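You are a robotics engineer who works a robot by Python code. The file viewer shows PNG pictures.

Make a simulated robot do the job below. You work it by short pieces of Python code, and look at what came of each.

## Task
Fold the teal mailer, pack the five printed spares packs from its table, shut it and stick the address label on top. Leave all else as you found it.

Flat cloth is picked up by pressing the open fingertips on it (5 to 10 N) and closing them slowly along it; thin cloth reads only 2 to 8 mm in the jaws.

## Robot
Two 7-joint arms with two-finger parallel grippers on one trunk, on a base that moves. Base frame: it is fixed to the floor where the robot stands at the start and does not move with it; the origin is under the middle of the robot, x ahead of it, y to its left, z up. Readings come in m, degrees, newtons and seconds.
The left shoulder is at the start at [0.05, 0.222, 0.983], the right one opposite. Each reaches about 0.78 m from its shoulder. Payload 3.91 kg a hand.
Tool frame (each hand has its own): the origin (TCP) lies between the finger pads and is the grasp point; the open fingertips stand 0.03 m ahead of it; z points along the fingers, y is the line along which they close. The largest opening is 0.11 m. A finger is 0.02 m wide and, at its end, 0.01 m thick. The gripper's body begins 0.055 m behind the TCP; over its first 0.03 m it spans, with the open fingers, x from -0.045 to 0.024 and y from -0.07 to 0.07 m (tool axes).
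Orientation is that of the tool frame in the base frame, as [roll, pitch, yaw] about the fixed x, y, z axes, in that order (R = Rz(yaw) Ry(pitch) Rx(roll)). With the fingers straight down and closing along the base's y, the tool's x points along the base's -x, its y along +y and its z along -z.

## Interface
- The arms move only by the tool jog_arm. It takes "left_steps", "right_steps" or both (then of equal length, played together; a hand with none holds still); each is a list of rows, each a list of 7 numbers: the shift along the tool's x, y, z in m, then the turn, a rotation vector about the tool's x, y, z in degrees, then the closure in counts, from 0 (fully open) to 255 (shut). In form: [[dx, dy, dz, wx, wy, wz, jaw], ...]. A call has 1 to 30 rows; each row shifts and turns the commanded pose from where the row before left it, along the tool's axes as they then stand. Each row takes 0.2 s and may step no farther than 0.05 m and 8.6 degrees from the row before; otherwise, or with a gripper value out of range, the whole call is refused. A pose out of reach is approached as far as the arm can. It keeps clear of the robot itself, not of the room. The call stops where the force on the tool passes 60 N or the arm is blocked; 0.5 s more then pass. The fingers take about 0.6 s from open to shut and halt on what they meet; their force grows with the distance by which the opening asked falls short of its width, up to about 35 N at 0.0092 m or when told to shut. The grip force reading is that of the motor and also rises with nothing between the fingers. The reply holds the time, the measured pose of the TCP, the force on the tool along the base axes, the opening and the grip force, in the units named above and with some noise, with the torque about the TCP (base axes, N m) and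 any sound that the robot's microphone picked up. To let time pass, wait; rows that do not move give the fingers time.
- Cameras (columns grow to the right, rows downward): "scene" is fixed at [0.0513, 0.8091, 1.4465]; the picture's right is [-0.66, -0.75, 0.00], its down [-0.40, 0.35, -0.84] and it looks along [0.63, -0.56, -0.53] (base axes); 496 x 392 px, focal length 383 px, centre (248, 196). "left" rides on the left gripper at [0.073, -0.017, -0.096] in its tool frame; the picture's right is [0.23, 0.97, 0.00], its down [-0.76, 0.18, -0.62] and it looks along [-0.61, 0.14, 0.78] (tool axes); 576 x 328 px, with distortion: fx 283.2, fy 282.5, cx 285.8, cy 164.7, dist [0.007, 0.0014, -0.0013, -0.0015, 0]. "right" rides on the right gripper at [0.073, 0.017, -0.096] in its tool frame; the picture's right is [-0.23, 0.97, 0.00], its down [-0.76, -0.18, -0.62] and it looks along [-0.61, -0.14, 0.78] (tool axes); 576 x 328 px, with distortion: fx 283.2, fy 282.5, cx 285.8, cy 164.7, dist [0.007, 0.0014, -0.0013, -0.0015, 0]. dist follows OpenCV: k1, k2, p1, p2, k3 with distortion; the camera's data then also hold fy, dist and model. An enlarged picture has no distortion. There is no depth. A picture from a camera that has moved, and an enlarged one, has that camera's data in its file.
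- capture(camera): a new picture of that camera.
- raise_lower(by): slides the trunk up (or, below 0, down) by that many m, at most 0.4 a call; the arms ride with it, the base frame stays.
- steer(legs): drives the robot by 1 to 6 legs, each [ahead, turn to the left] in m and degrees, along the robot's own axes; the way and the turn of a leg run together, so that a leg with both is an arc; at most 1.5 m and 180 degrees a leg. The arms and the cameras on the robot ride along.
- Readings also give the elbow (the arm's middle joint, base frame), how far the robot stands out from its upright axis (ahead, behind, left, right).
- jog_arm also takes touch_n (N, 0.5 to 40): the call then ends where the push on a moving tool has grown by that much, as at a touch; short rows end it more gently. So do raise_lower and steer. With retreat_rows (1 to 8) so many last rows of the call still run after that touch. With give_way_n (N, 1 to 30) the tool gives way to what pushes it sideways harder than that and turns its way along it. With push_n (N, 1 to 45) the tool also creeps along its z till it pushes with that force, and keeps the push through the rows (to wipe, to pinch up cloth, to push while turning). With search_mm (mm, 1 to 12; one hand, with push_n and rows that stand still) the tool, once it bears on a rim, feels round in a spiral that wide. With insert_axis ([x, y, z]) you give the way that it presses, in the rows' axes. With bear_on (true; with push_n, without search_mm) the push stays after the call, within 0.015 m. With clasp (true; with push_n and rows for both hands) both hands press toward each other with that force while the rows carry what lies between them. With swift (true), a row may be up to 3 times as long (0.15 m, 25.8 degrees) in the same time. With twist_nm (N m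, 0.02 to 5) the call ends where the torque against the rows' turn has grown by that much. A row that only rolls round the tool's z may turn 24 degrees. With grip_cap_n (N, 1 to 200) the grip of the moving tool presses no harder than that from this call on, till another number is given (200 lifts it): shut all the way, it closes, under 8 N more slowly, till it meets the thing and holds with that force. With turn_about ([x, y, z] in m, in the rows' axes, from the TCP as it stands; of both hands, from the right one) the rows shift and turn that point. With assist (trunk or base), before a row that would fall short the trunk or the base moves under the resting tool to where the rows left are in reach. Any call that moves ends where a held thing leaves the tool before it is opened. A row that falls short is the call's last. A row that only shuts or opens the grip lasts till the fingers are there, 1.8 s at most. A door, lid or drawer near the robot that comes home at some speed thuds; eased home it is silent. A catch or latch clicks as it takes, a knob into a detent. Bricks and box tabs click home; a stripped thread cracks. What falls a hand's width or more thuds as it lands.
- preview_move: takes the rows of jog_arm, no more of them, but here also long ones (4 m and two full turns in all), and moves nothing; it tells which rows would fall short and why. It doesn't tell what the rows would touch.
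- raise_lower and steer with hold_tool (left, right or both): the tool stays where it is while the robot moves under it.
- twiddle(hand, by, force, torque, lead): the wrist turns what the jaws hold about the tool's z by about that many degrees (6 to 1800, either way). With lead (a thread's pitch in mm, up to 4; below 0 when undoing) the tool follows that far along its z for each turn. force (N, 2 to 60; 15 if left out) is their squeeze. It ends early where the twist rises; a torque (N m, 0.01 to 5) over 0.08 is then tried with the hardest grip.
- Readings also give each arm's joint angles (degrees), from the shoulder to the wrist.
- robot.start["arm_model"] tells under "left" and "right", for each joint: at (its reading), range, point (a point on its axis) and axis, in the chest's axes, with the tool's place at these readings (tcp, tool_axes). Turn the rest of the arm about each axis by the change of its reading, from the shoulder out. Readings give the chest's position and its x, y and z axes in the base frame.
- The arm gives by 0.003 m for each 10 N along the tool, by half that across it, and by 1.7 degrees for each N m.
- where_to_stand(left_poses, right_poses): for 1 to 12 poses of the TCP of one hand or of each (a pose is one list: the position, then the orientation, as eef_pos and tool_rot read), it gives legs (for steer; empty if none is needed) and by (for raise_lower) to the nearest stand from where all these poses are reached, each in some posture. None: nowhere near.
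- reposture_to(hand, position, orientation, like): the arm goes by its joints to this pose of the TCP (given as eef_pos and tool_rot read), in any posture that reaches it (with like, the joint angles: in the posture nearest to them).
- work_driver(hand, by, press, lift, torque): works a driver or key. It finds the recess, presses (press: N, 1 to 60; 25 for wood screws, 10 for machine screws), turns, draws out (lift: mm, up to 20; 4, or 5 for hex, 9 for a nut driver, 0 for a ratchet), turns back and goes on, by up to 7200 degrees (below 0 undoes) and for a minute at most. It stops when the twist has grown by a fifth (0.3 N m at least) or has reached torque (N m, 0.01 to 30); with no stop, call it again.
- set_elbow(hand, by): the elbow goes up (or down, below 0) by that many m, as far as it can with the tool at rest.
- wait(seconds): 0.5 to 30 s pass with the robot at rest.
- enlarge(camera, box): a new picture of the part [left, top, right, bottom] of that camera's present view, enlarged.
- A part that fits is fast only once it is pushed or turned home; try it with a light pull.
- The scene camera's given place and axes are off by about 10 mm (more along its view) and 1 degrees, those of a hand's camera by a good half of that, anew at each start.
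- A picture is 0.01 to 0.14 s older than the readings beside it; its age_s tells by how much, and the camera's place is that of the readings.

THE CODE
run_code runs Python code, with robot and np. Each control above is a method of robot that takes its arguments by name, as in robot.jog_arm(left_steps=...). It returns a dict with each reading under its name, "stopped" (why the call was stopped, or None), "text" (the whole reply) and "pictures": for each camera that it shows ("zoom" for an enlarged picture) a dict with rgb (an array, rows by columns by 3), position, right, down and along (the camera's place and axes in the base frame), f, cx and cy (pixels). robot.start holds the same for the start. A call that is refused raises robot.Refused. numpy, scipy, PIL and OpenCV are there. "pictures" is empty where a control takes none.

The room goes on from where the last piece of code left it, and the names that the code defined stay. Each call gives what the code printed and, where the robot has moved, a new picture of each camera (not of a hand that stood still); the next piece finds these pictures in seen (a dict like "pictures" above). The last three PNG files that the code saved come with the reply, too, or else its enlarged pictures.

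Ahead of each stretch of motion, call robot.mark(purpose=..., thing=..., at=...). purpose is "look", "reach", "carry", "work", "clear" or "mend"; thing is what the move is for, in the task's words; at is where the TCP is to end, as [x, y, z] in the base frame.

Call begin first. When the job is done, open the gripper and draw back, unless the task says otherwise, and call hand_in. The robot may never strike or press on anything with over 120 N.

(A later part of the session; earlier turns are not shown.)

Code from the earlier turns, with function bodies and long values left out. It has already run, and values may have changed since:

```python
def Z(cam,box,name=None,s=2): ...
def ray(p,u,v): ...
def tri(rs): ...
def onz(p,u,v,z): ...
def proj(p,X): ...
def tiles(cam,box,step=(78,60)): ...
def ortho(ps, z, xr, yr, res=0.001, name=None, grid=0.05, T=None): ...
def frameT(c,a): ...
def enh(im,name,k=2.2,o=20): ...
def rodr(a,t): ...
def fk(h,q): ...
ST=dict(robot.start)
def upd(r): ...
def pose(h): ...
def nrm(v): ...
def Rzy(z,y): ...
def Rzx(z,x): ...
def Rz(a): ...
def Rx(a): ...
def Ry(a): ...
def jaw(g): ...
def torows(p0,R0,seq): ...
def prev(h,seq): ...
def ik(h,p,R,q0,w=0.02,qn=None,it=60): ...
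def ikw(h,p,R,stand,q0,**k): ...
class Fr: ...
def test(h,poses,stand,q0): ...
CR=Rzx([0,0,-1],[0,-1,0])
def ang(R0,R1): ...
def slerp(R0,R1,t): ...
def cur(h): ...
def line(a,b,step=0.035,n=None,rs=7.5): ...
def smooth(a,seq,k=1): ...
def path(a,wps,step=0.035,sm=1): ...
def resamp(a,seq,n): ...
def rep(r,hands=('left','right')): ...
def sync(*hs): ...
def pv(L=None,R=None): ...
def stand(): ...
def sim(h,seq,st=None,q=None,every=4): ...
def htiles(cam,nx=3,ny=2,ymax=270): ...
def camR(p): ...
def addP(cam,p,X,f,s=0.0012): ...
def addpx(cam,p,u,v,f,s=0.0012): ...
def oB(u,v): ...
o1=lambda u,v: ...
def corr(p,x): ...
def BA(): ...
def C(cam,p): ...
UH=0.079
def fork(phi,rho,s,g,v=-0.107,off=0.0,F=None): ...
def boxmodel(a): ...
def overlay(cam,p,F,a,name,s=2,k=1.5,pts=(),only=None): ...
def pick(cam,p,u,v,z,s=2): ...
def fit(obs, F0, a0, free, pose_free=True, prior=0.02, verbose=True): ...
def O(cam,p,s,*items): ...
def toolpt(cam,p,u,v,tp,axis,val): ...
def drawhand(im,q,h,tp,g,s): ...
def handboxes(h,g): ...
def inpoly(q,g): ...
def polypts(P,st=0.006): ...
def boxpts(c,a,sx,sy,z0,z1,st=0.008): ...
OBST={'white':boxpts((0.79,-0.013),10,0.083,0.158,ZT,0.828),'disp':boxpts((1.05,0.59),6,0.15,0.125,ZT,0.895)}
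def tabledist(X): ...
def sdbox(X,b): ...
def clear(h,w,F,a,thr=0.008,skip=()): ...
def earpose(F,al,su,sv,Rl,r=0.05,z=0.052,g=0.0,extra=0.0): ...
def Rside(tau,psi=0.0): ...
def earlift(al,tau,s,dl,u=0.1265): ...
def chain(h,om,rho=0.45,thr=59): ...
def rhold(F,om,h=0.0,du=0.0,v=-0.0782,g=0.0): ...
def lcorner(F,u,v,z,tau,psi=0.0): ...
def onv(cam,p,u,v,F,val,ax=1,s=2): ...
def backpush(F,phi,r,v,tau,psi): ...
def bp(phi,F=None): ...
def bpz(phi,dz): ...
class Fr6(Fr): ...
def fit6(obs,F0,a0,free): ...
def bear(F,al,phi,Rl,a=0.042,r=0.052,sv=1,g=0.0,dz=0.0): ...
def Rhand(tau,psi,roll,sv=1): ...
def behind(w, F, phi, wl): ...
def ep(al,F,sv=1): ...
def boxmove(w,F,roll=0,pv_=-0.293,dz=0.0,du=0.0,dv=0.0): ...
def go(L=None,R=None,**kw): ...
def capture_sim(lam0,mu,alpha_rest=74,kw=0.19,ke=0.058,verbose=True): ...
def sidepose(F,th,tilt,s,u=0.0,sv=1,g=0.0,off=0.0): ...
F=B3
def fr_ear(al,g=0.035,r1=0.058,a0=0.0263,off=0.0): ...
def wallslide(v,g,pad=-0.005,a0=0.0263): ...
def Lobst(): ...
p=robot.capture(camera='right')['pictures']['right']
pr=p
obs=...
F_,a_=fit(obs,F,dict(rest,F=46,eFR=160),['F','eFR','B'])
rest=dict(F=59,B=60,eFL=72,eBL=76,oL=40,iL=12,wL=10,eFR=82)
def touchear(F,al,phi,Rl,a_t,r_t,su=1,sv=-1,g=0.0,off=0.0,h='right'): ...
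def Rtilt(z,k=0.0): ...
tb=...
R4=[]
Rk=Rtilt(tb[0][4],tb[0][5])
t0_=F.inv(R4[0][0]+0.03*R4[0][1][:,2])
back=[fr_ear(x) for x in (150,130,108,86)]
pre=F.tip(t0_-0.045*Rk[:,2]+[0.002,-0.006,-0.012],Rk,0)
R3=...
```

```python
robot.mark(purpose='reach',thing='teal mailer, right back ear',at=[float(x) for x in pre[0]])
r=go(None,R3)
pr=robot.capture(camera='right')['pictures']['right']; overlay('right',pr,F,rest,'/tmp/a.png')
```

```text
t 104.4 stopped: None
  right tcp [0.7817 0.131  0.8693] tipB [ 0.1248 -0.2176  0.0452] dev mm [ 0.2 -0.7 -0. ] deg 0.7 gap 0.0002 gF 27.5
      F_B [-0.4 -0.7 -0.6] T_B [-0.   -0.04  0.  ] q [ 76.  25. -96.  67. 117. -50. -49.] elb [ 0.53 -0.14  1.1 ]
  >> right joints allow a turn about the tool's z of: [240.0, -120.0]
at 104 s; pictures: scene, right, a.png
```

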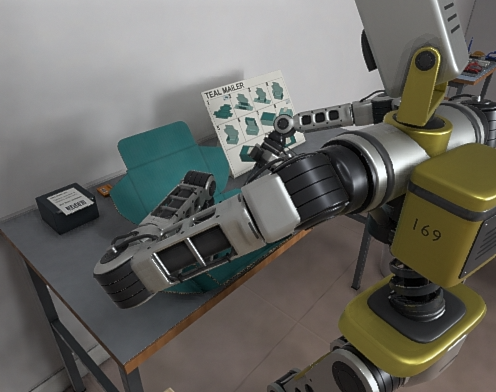

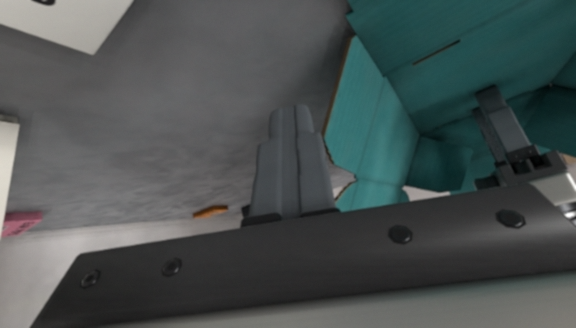

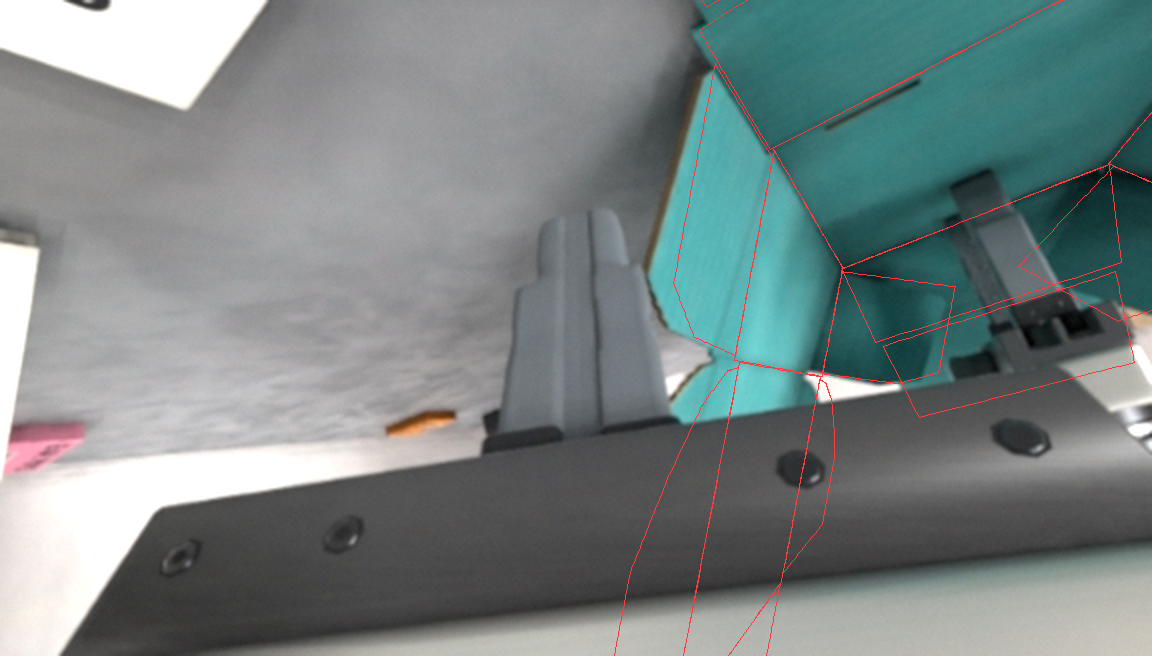

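```python
obs=O('right',pr,2,(648,272,('eBR',2)),(704,72,('eBR',1)),(712,354,('B',1)),(668,328,('eBR',3)),(872,105,(0.0418,-0.1164,0.003)),(843,268,('base',2)))
F_,a_=fit(obs,F,dict(rest,eBR=0),['B','eBR'],prior=0.003)
overlay('right',pr,F_,a_,'/tmp/a.png')
p=Z('right',[280,0,460,230],'/tmp/b.png')
```

```text
pose [0.6433 0.3565 4.5672] {'F': 59, 'B': 54.2, 'eFL': 72, 'eBL': 76, 'oL': 40, 'iL': 12, 'wL': 10, 'eFR': 82, 'eBR': -1.4} res mm [ 0.9 -2.  -0.8  1.7 -0.2 -0.7  0.7 -1.  -1.6 -1.1  0.1 -0.3]
at 104 s; pictures: a.png, b.png
```

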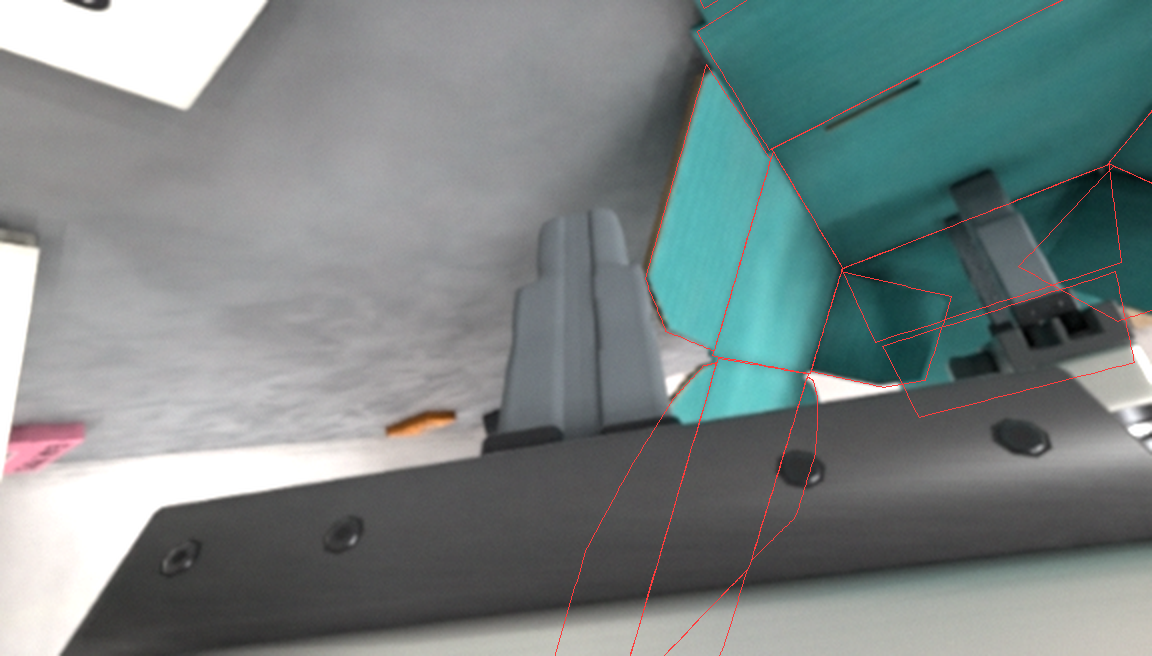

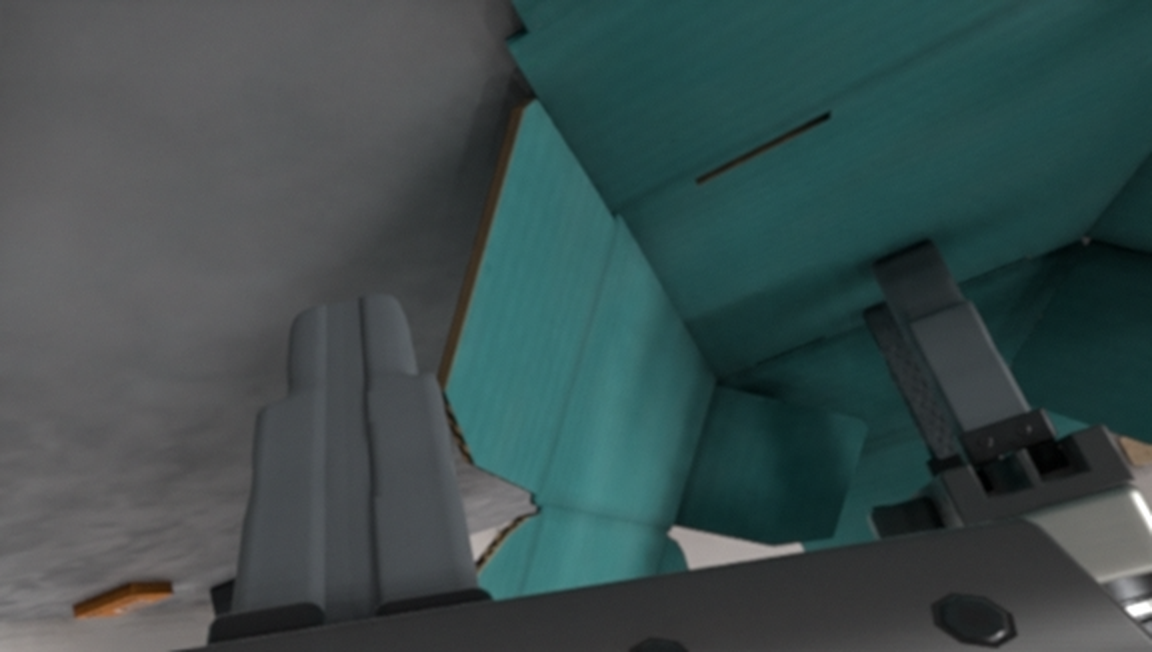

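```python
rest['B']=54
tb=[(0,54,.042,.066,(0.13,0.60,-0.79),.4),(3,62,.041,.065,(0.16,0.61,-0.78),.4),(10,70,.039,.064,(0.22,0.62,-0.75),.4),(22,72,.038,.063,(0.26,0.62,-0.74),.38),(38,70,.037,.061,(0.3,0.61,-0.73),.35),(55,67,.035,.057,(0.32,0.6,-0.74),.3),(72,64,.034,.055,(0.33,0.56,-0.76),.25),(90,60,.034,.054,(0.33,0.52,-0.78),.2),(108,56,.033,.054,(0.32,0.47,-0.82),.15),(126,52,.032,.054,(0.3,0.42,-0.85),.1),(142,49,.032,.054,(0.28,0.38,-0.88),.05),(155,47,.032,.054,(0.26,0.34,-0.9),0),(165,46,.032,.054,(0.25,0.32,-0.91),0)]
R4=[]
for i,(al,phi,at,rt,z,k) in enumerate(tb):
    w,info=touchear(F,al,phi,Rtilt(z,k),at,rt,off=0.002 if i==0 else 0); R4.append(w)
    print(al,phi,info[0],[float(x) for x in info[1:]],np.round(F.inv(w[0]+0.03*w[1][:,2]),3),clear('right',w,F,dict(rest,B=phi,eBR=al),thr=0.018,skip=('eBR',)),'| +14:',clear('right',w,F,dict(rest,B=phi+14,eBR=al),thr=0.015,skip=('eBR','B')))
mid=F.tip([0.133,-0.207,0.033],Rk,0)
Rin=line(cur('right'),mid,n=1)+line(mid,R4[0],n=2)
for w in line(cur('right'),mid,n=3)+line(mid,R4[0],n=4): print(np.round(F.inv(w[0]+0.03*w[1][:,2]),3),clear('right',w,F,rest,thr=0.015))
pv(None,Rin+R4[1:])
```

```text
0 54 fin+ [0.063, 0.074, 0.037] [ 0.134 -0.186  0.014] ['tip+/table 7.7', 'tip-/table 6.4'] | +14: ['tip+/table 7.7', 'tip-/table 6.4']
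3 62 fin+ [0.063, 0.074, 0.0305] [ 0.122 -0.187  0.025] ['tip-/table 17.8'] | +14: []
10 70 fin+ [0.061, 0.074, 0.026] [ 0.106 -0.188  0.033] [] | +14: []
22 72 tip+ [0.057, 0.074, 0.018] [ 0.084 -0.185  0.04 ] [] | +14: []
38 70 tip+ [0.051, 0.074, 0.0155] [ 0.068 -0.178  0.045] [] | +14: []
55 67 tip+ [0.039, 0.06, 0.0135] [ 0.057 -0.164  0.049] [] | +14: []
72 64 tip+ [0.033, 0.06, 0.0135] [ 0.051 -0.15   0.053] [] | +14: []
90 60 tip+ [0.033, 0.066, 0.01] [ 0.049 -0.13   0.058] [] | +14: []
108 56 tip- [0.045, 0.054, 0.009] [ 0.053 -0.112  0.059] [] | +14: []
126 52 tip- [0.039, 0.06, 0.008] [ 0.061 -0.095  0.057] [] | +14: []
142 49 tip- [0.039, 0.06, 0.0065] [ 0.071 -0.081  0.051] [] | +14: []
155 47 tip- [0.039, 0.06, 0.0055] [ 0.08  -0.073  0.044] [] | +14: []
165 46 tip- [0.039, 0.042, 0.006] [ 0.087 -0.069  0.038] ['tip+/B 15.5', 'tip-/B 10.8'] | +14: []
[ 0.127 -0.214  0.041] ['tip+/eBR 9.8']
[ 0.13  -0.21   0.037] ['tip+/eBR 10.8']
[ 0.133 -0.207  0.033] ['tip+/eBR 12.0']
[ 0.133 -0.202  0.028] ['tip+/eBR 10.5', 'fin+/eBR 11.3']
[ 0.133 -0.196  0.023] ['tip+/eBR 9.1', 'fin+/eBR 5.6']
[ 0.133 -0.191  0.019] ['tip+/eBR 8.4', 'fin+/eBR 3.3', 'tip+/table 12.5', 'tip-/table 11.3']
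[ 0.134 -0.186  0.014] ['tip+/eBR 10.9', 'fin+/eBR 1.9', 'tip+/table 7.7', 'tip-/table 6.4']
15 rows: every row is in reach
at 104 s; pictures: scene
```

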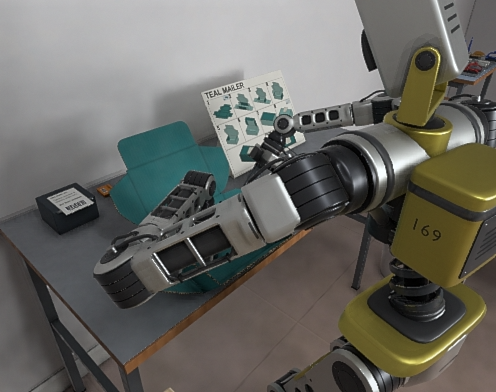

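```python
Rin=[mid,F.tip([0.132,-0.191,0.021],Rk,0)]
robot.mark(purpose='work',thing='teal mailer, right back ear',at=[float(x) for x in R4[-1][0]])
r=go(None,Rin+R4[1:7])
pr=robot.capture(camera='right')['pictures']['right']; overlay('right',pr,F,dict(rest,B=64,eBR=72),'/tmp/a.png')
```

```text
t 106.7 stopped: None
  right tcp [0.6956 0.1905 0.8785] tipB [ 0.0497 -0.1529  0.0554] dev mm [-1.1 -3.1  2.1] deg 0.8 gap 0.0002 gF 27.5
      F_B [ 0.9  0.4 -0.2] T_B [-0.06 -0.04 -0.02] q [  87.   29. -114.  102.   72.  -25.   -9.] elb [ 0.53 -0.15  1.15]
  >> right joints allow a turn about the tool's z of: [230.0, -310.0]
at 107 s; pictures: scene, right, a.png
```

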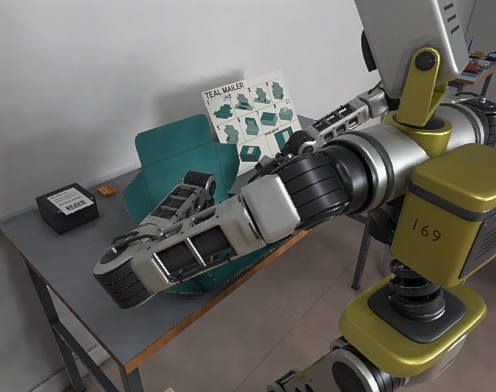

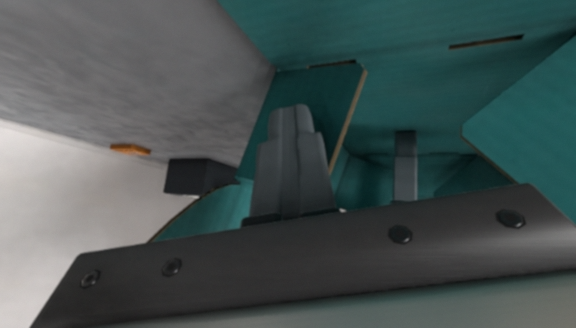

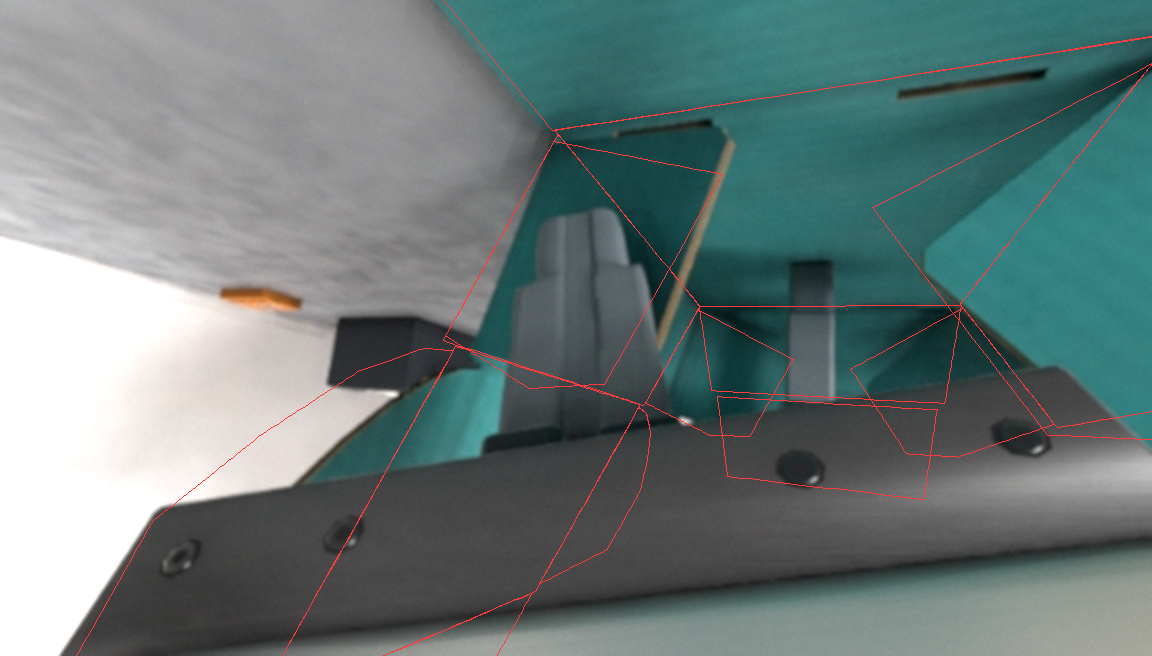

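```python
obs=O('right',pr,2,(735,135,('eBR',1)),(665,335,('eBR',1,2)),(478,336,('eBR',4)),(515,240,('B',0,1)),(925,252,('eFR',1)),(1030,160,('eFR',0,1)),(1000,345,('eFR',1,2)),(972,83,(-0.0418,-0.1164,0.003)),(664,128,(0.0418,-0.1164,0.003)))
F_,a_=fit(obs,F,dict(rest,eBR=70,B=72,eFR=78),['B','eBR','F','eFR'],prior=0.003)
overlay('right',pr,F_,a_,'/tmp/a.png')
print(clear('right',pose('right')+(0,),F,a_,thr=0.02))
```

```text
pose [0.6424 0.3562 4.5394] {'F': 48.0, 'B': 72.5, 'eFL': 72, 'eBL': 76, 'oL': 40, 'iL': 12, 'wL': 10, 'eFR': 85.8, 'eBR': 70.6} res mm [-1.1  0.6  0.7  0.8 -4.8 -0.3  2.3 -1.4 -1.  -2.2 -0.7 -0.  -0.5  0.1]
['tip+/eBR 2.5', 'fin+/eBR 11.4', 'tip-/eBR 7.7', 'fin-/eBR 16.5']
at 107 s; pictures: a.png
```

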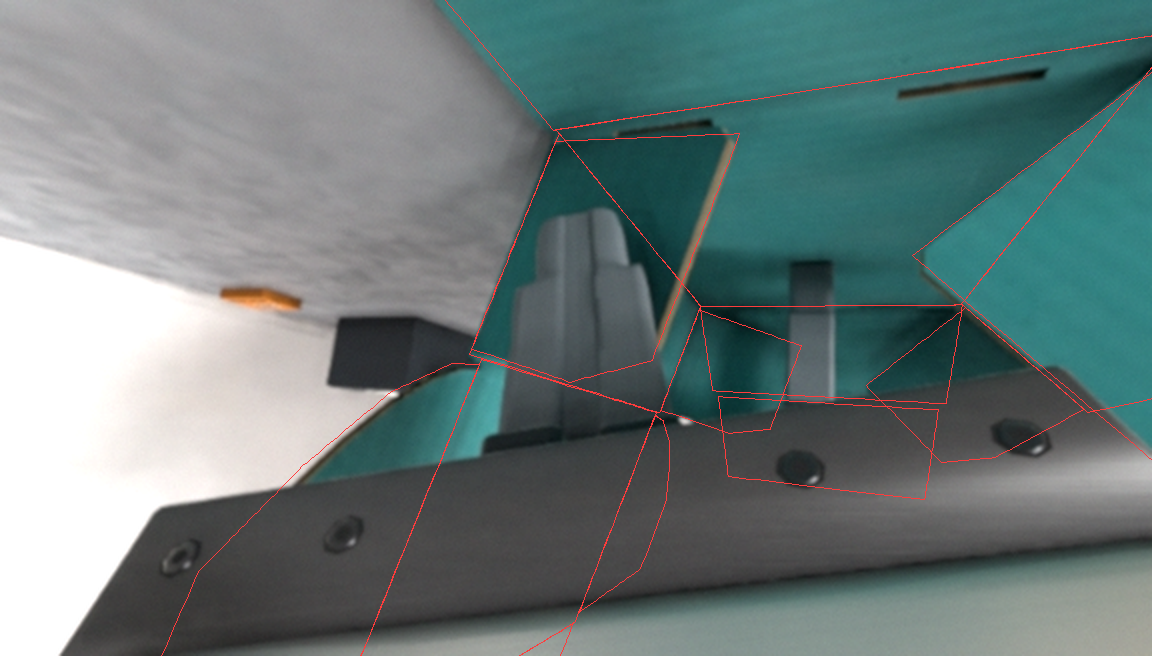

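```python
pz=Z('scene',[150,240,270,320],'/tmp/b.png')
print(pz['rgb'].shape)
try:
    overlay('scene',pz,F,dict(a_,F=59),'/tmp/a.png',only=['F','base','eFL','oL','iL'])
except Exception as e: print('err',e)
pl=robot.capture(camera='left')['pictures']['left']; overlay('left',pl,F,dict(a_,F=59),'/tmp/c.png')
```

```text
(392, 496, 3)
at 107 s; pictures: b.png, a.png, c.png
```

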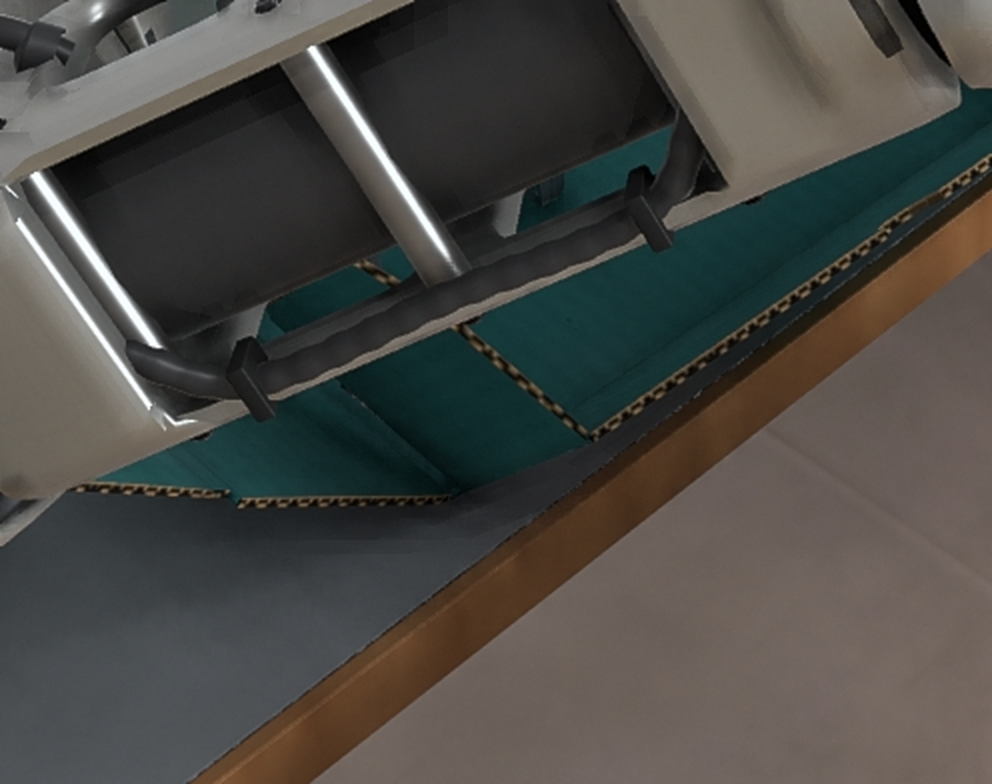

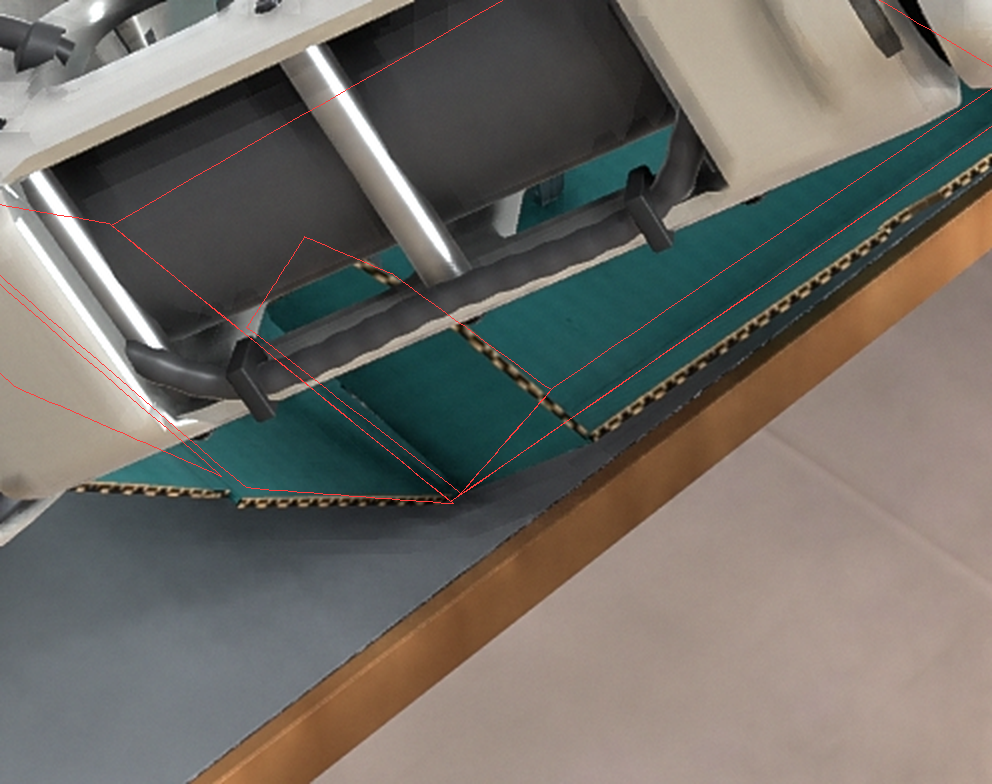

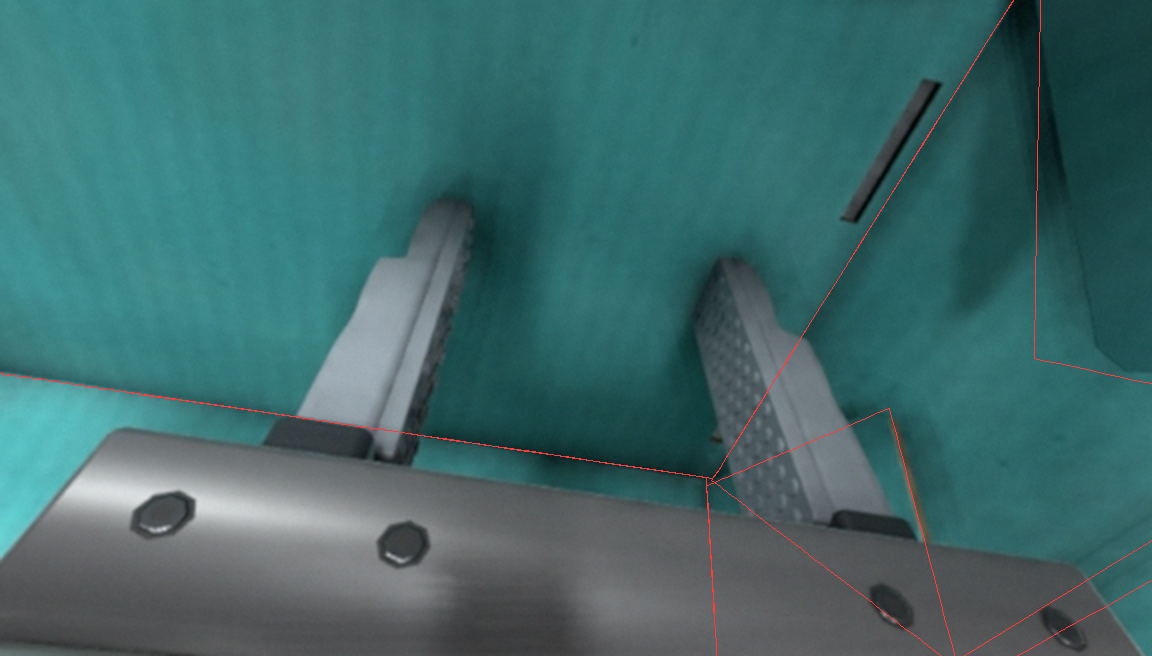

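```python
obs=O('scene',pz,2,(592,438,('F',2)),(860,252,('F',1,2)),(980,165,('F',1,2)),(470,335,('eFL',3,4)),(370,270,('eFL',3,4)),(238,505,('oL',3)),(100,489,('iL',0,3)),(200,493,('iL',0,3)))+O('left',pl,2,(1070,215,('eFL',0,1)),(1140,372,('eFL',1,2)))
F2_,a2=fit(obs,F,dict(a_,F=45,oL=38,iL=8),['F','eFL','oL','iL'],pose_free=False)
overlay('scene',pz,F,a2,'/tmp/a.png',only=['F','base','eFL','oL','iL'])
obs=O('right',pr,2,(925,252,('eFR',1)),(1030,160,('eFR',0,1)),(1000,345,('eFR',1,2)))
F3_,a3=fit(obs,F,a2,['eFR'],pose_free=False)
overlay('right',pr,F,a3,'/tmp/b.png')
```

```text
pose [0.643  0.3565 4.5   ] {'F': 48.2, 'B': 72.5, 'eFL': 71.3, 'eBL': 76, 'oL': 36.9, 'iL': 1.3, 'wL': 10, 'eFR': 85.8, 'eBR': 70.6} res mm [-0.9 -0.2  0.8  0.2  1.5 -2.2  0.2 -0.2  0.1 -0.4 -2.1 -1.5]
pose [0.643  0.3565 4.5   ] {'F': 48.2, 'B': 72.5, 'eFL': 71.3, 'eBL': 76, 'oL': 36.9, 'iL': 1.3, 'wL': 10, 'eFR': 85.2, 'eBR': 70.6} res mm [ 2.9 -1.2 -0.6 -2. ]
at 107 s; pictures: a.png, b.png
```

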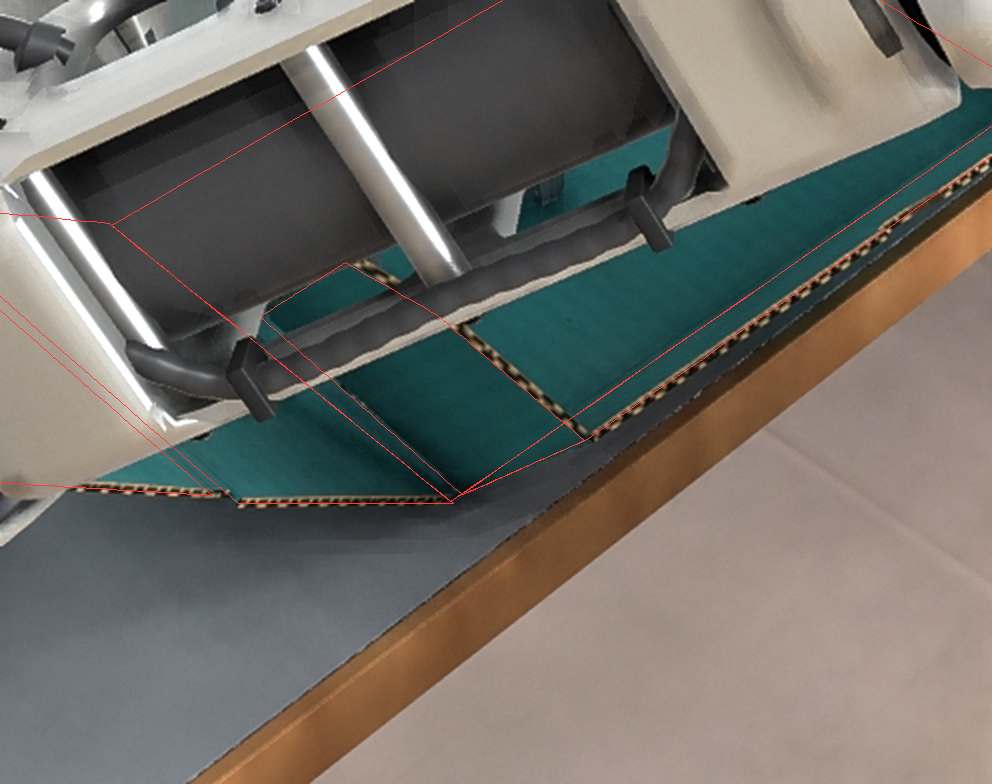

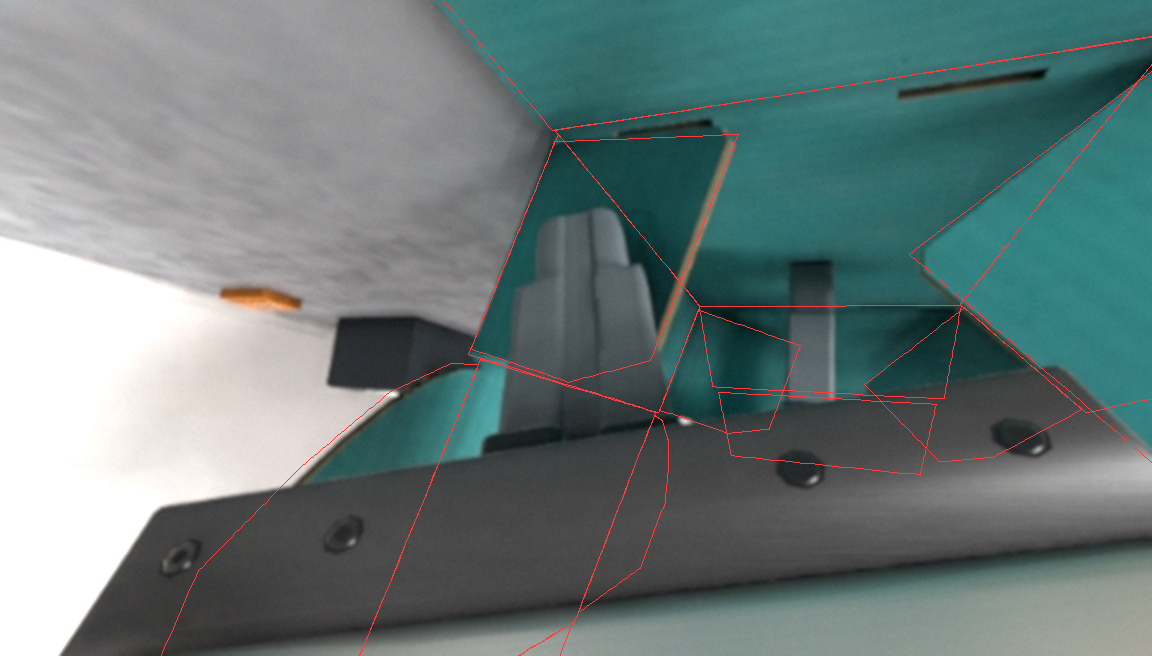

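```python
rest.update(F=48,oL=37,iL=1,eFR=85,eFL=71)
tb2=[(90,67,.031,.056,(0.33,0.52,-0.78),.2),(108,62,.029,.056,(0.32,0.47,-0.82),.15),(126,56,.027,.055,(0.3,0.42,-0.85),.1),(142,51,.026,.055,(0.28,0.38,-0.88),.05),(155,47,.026,.055,(0.26,0.34,-0.9),0),(166,45,.026,.055,(0.25,0.32,-0.91),0)]
R5=[]
for al,phi,at,rt,z,k in tb2:
    w,info=touchear(F,al,phi,Rtilt(z,k),at,rt); R5.append(w)
    print(al,phi,info[0],[float(x) for x in info[1:]],np.round(F.inv(w[0]+0.03*w[1][:,2]),3),clear('right',w,F,dict(rest,B=phi,eBR=al),thr=0.018,skip=('eBR',)))
r=go(None,R5)
pr=robot.capture(camera='right')['pictures']['right']; overlay('right',pr,F,dict(rest,B=45,eBR=166),'/tmp/a.png')
```

```text
90 67 tip+ [0.033, 0.066, 0.01] [ 0.04  -0.13   0.052] []
108 62 tip- [0.039, 0.054, 0.0095] [ 0.043 -0.112  0.053] []
126 56 tip- [0.033, 0.06, 0.008] [ 0.053 -0.094  0.051] []
142 51 tip- [0.033, 0.06, 0.007] [ 0.065 -0.081  0.046] []
155 47 tip- [0.033, 0.06, 0.0055] [ 0.076 -0.072  0.04 ] []
166 45 tip- [0.033, 0.048, 0.006] [ 0.084 -0.068  0.033] ['tip+/B 14.8', 'tip-/B 10.3']
t 108.2 stopped: None
  right tcp [0.7227 0.2829 0.8646] tipB [ 0.0817 -0.07    0.0369] dev mm [-2.5 -2.1  3.3] deg 1.0 gap 0.0002 gF 27.2
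      F_B [ 0.5 -0.3  1.6] T_B [ 0.02 -0.    0.  ] q [  89.    2. -114.   79.   84.  -43.  -20.] elb [ 0.57 -0.02  1.15]
  >> right joints allow a turn about the tool's z of: [240.0, -150.0]
at 108 s; pictures: scene, right, a.png
```

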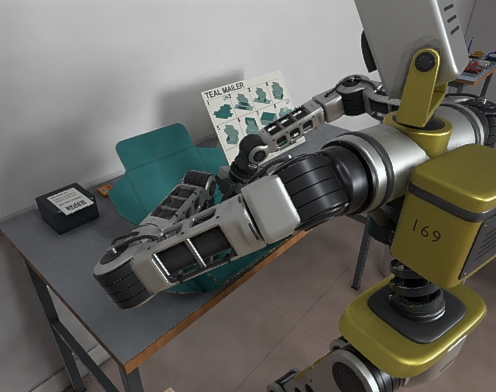

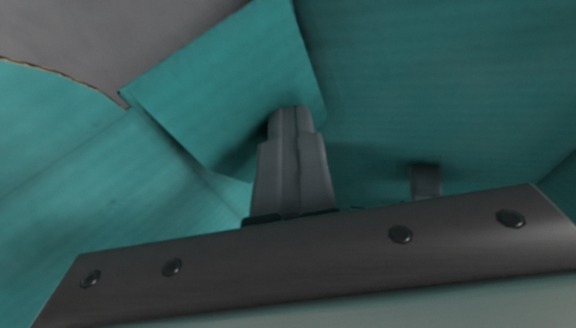

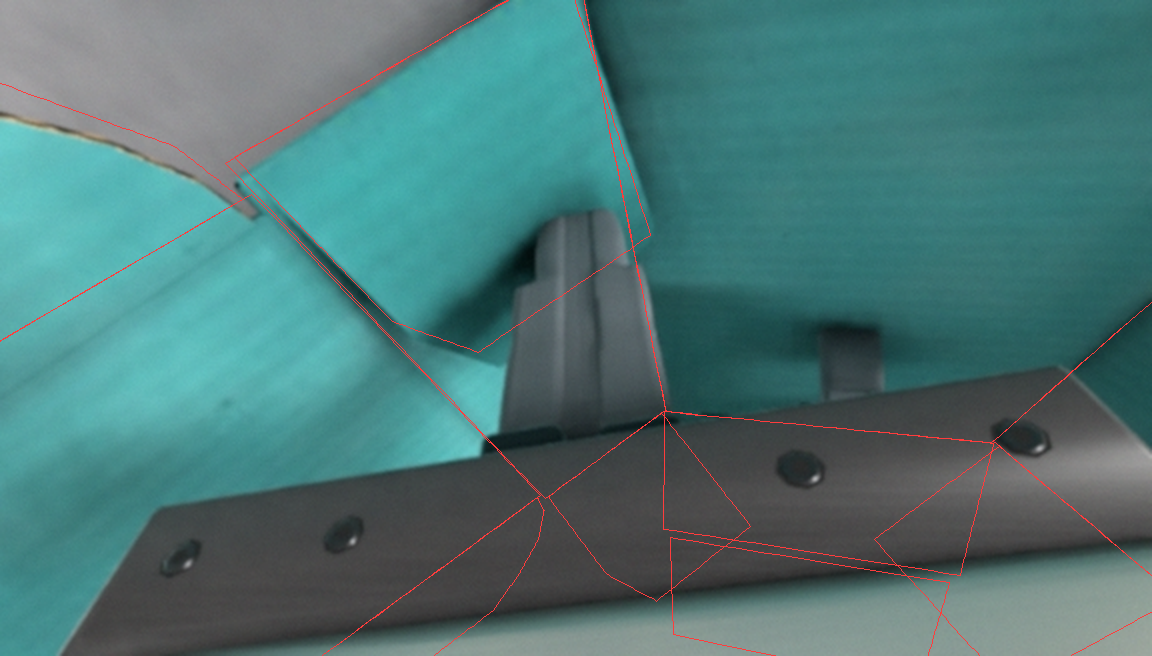

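```python
obs=O('right',pr,2,(236,184,('B',1)),(400,75,('B',0,1)),(655,232,('eBR',1)),(400,335,('eBR',3)),(620,115,('eBR',0,1)))+O('scene',robot.capture(camera='scene')['pictures']['scene'],1)
F_,a_=fit(obs,F,dict(rest,eBR=160,B=52),['B','eBR'],pose_free=False)
overlay('right',pr,F_,a_,'/tmp/a.png')
ps=robot.capture(camera='scene')['pictures']['scene']; overlay('scene',ps,F_,a_,'/tmp/b.png',only=['lid','tuck','wL','wR'])
r=upd(robot.wait(seconds=0.5)) if False else None
print(ST['right_ft_force'])
```

```text
pose [0.643  0.3565 4.5   ] {'F': 48, 'B': 49.5, 'eFL': 71, 'eBL': 76, 'oL': 37, 'iL': 1, 'wL': 10, 'eFR': 85, 'eBR': 166.0} res mm [ 0.7  0.5  0.2 -0.  -0.3 -1.1  0.7  1.2]
[0.5, -0.3, 1.6]
at 108 s; pictures: a.png, b.png
```

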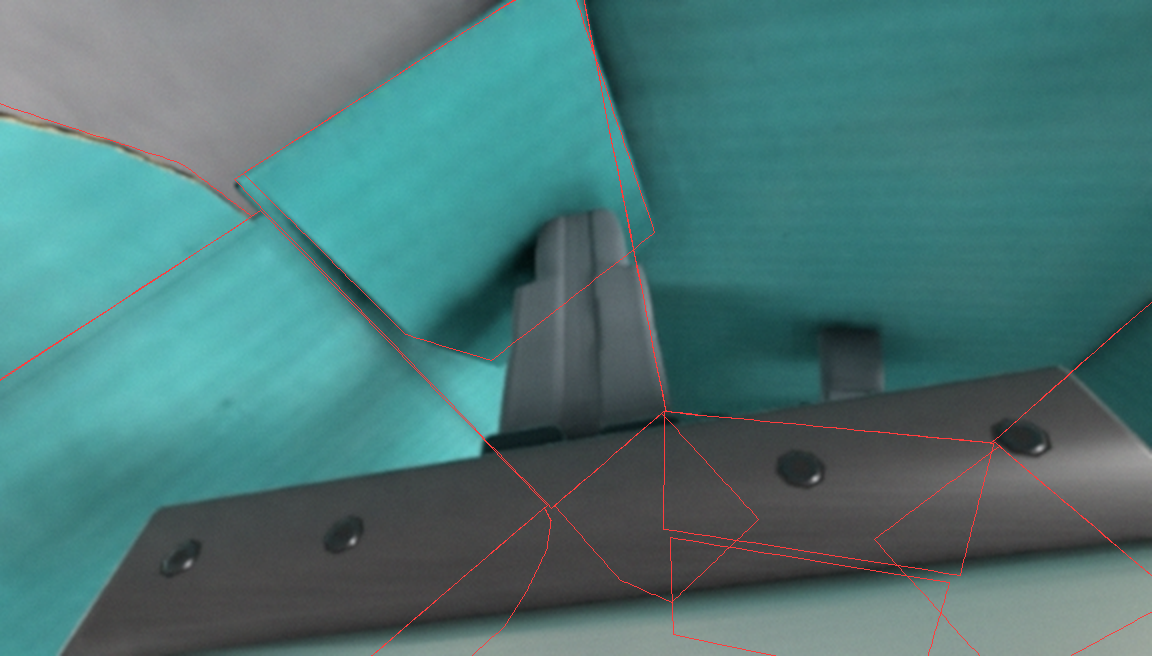

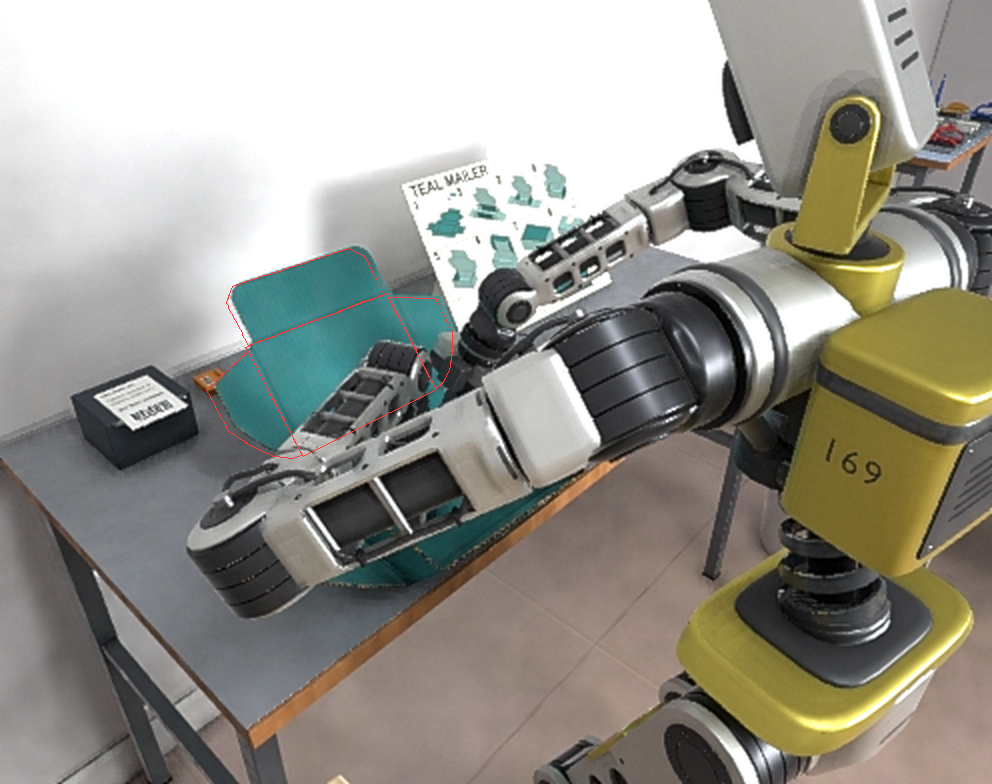

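```python
Rt2=Ry(-2)@CR
R6=[R5[-2],R5[-3],R5[-4],F.tip([0.034,-0.106,0.064],Rtilt((0.25,0.33,-0.9),.05),0),F.tip([0.014,-0.116,0.084],Rtilt((0.17,0.22,-0.95),0),0.0),F.tip([0.0,-0.123,0.106],Rtilt((0.1,0.1,-1),0),0.03),F.tip([-0.008,-0.126,0.115],Rtilt((0.05,0.03,-1),0),0.07),F.tip([-0.012,-0.127,0.113],Rt2,0.11)]
aa=dict(rest,B=52,eBR=85)
for w in R6[3:]: print(np.round(F.inv(w[0]+0.03*w[1][:,2]),3),clear('right',w,F,aa,thr=0.012))
pv(None,R6)
robot.mark(purpose='reach',thing='teal mailer, tops of the right ears',at=[float(x) for x in R6[-1][0]])
r=go(None,R6+[R6[-1]])
pr=robot.capture(camera='right')['pictures']['right']; overlay('right',pr,F,aa,'/tmp/a.png')
```

```text
[ 0.034 -0.106  0.064] ['tip+/eBR 7.8', 'tip-/eBR 4.9', 'fin-/eBR 8.5']
[ 0.014 -0.116  0.084] []
[-0.    -0.123  0.106] []
[-0.008 -0.126  0.115] []
[-0.012 -0.127  0.113] ['tip+/eFR 10.4']
8 rows: every row is in reach
t 110.7 stopped: None
  right tcp [0.6388 0.2271 0.944 ] tipB [-0.013  -0.1287  0.1136] dev mm [-1.2 -1.8  0.5] deg 0.6 gap 0.1094 gF 0.1
      F_B [ 0.4  1.1 -0.3] T_B [-0.02  0.02 -0.04] q [ 105.    4. -112.   96.  102.  -67.  -14.] elb [ 0.56 -0.03  1.24]
  >> right joints allow a turn about the tool's z of: [210.0, -160.0]
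at 111 s; pictures: scene, right, a.png
```

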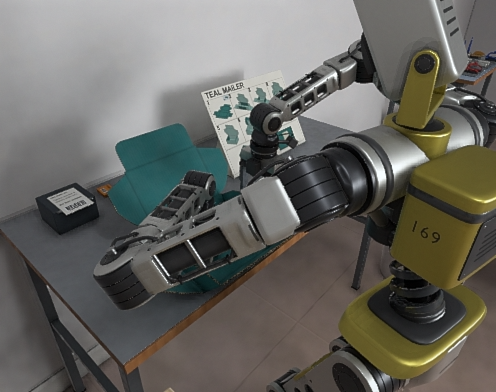

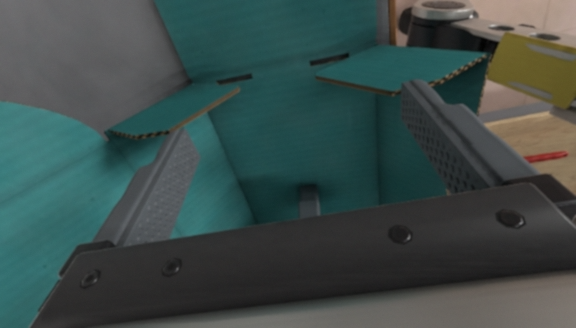

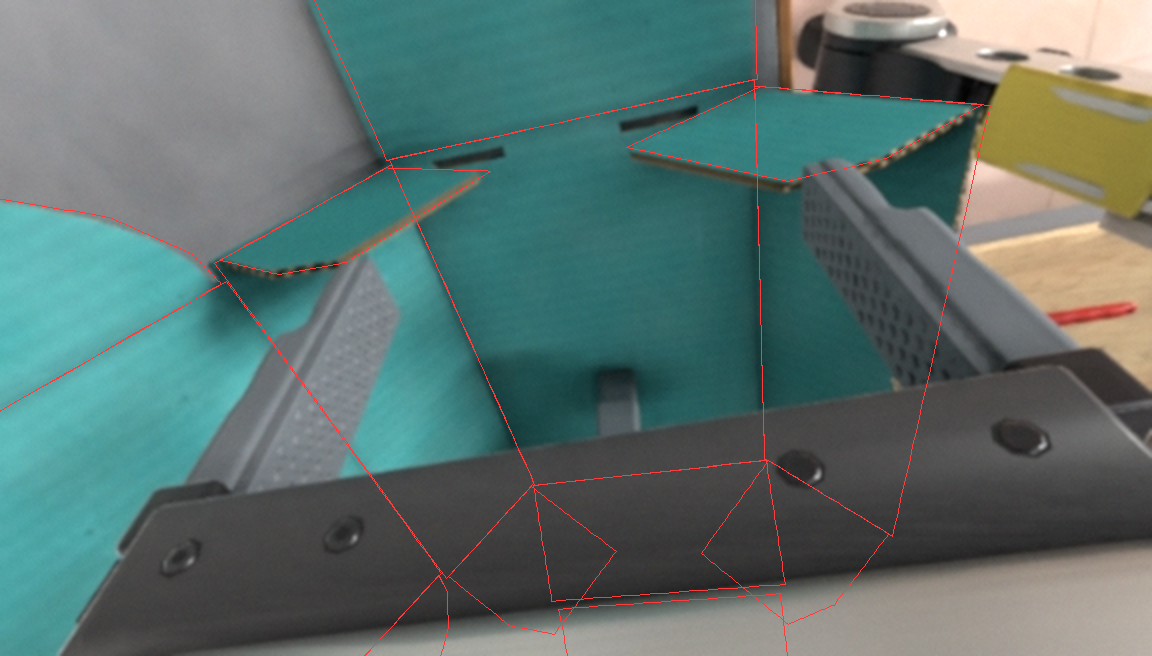

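```python
pz1=Z('right',[90,50,260,170],'/tmp/b.png'); pz2=Z('right',[300,25,510,130],'/tmp/c.png')
overlay('right',pz1,F,aa,'/tmp/b.png',only=['eBR','B','base']); overlay('right',pz2,F,aa,'/tmp/c.png',only=['eFR','F','base'])
```

```text
at 111 s; pictures: b.png, c.png
```

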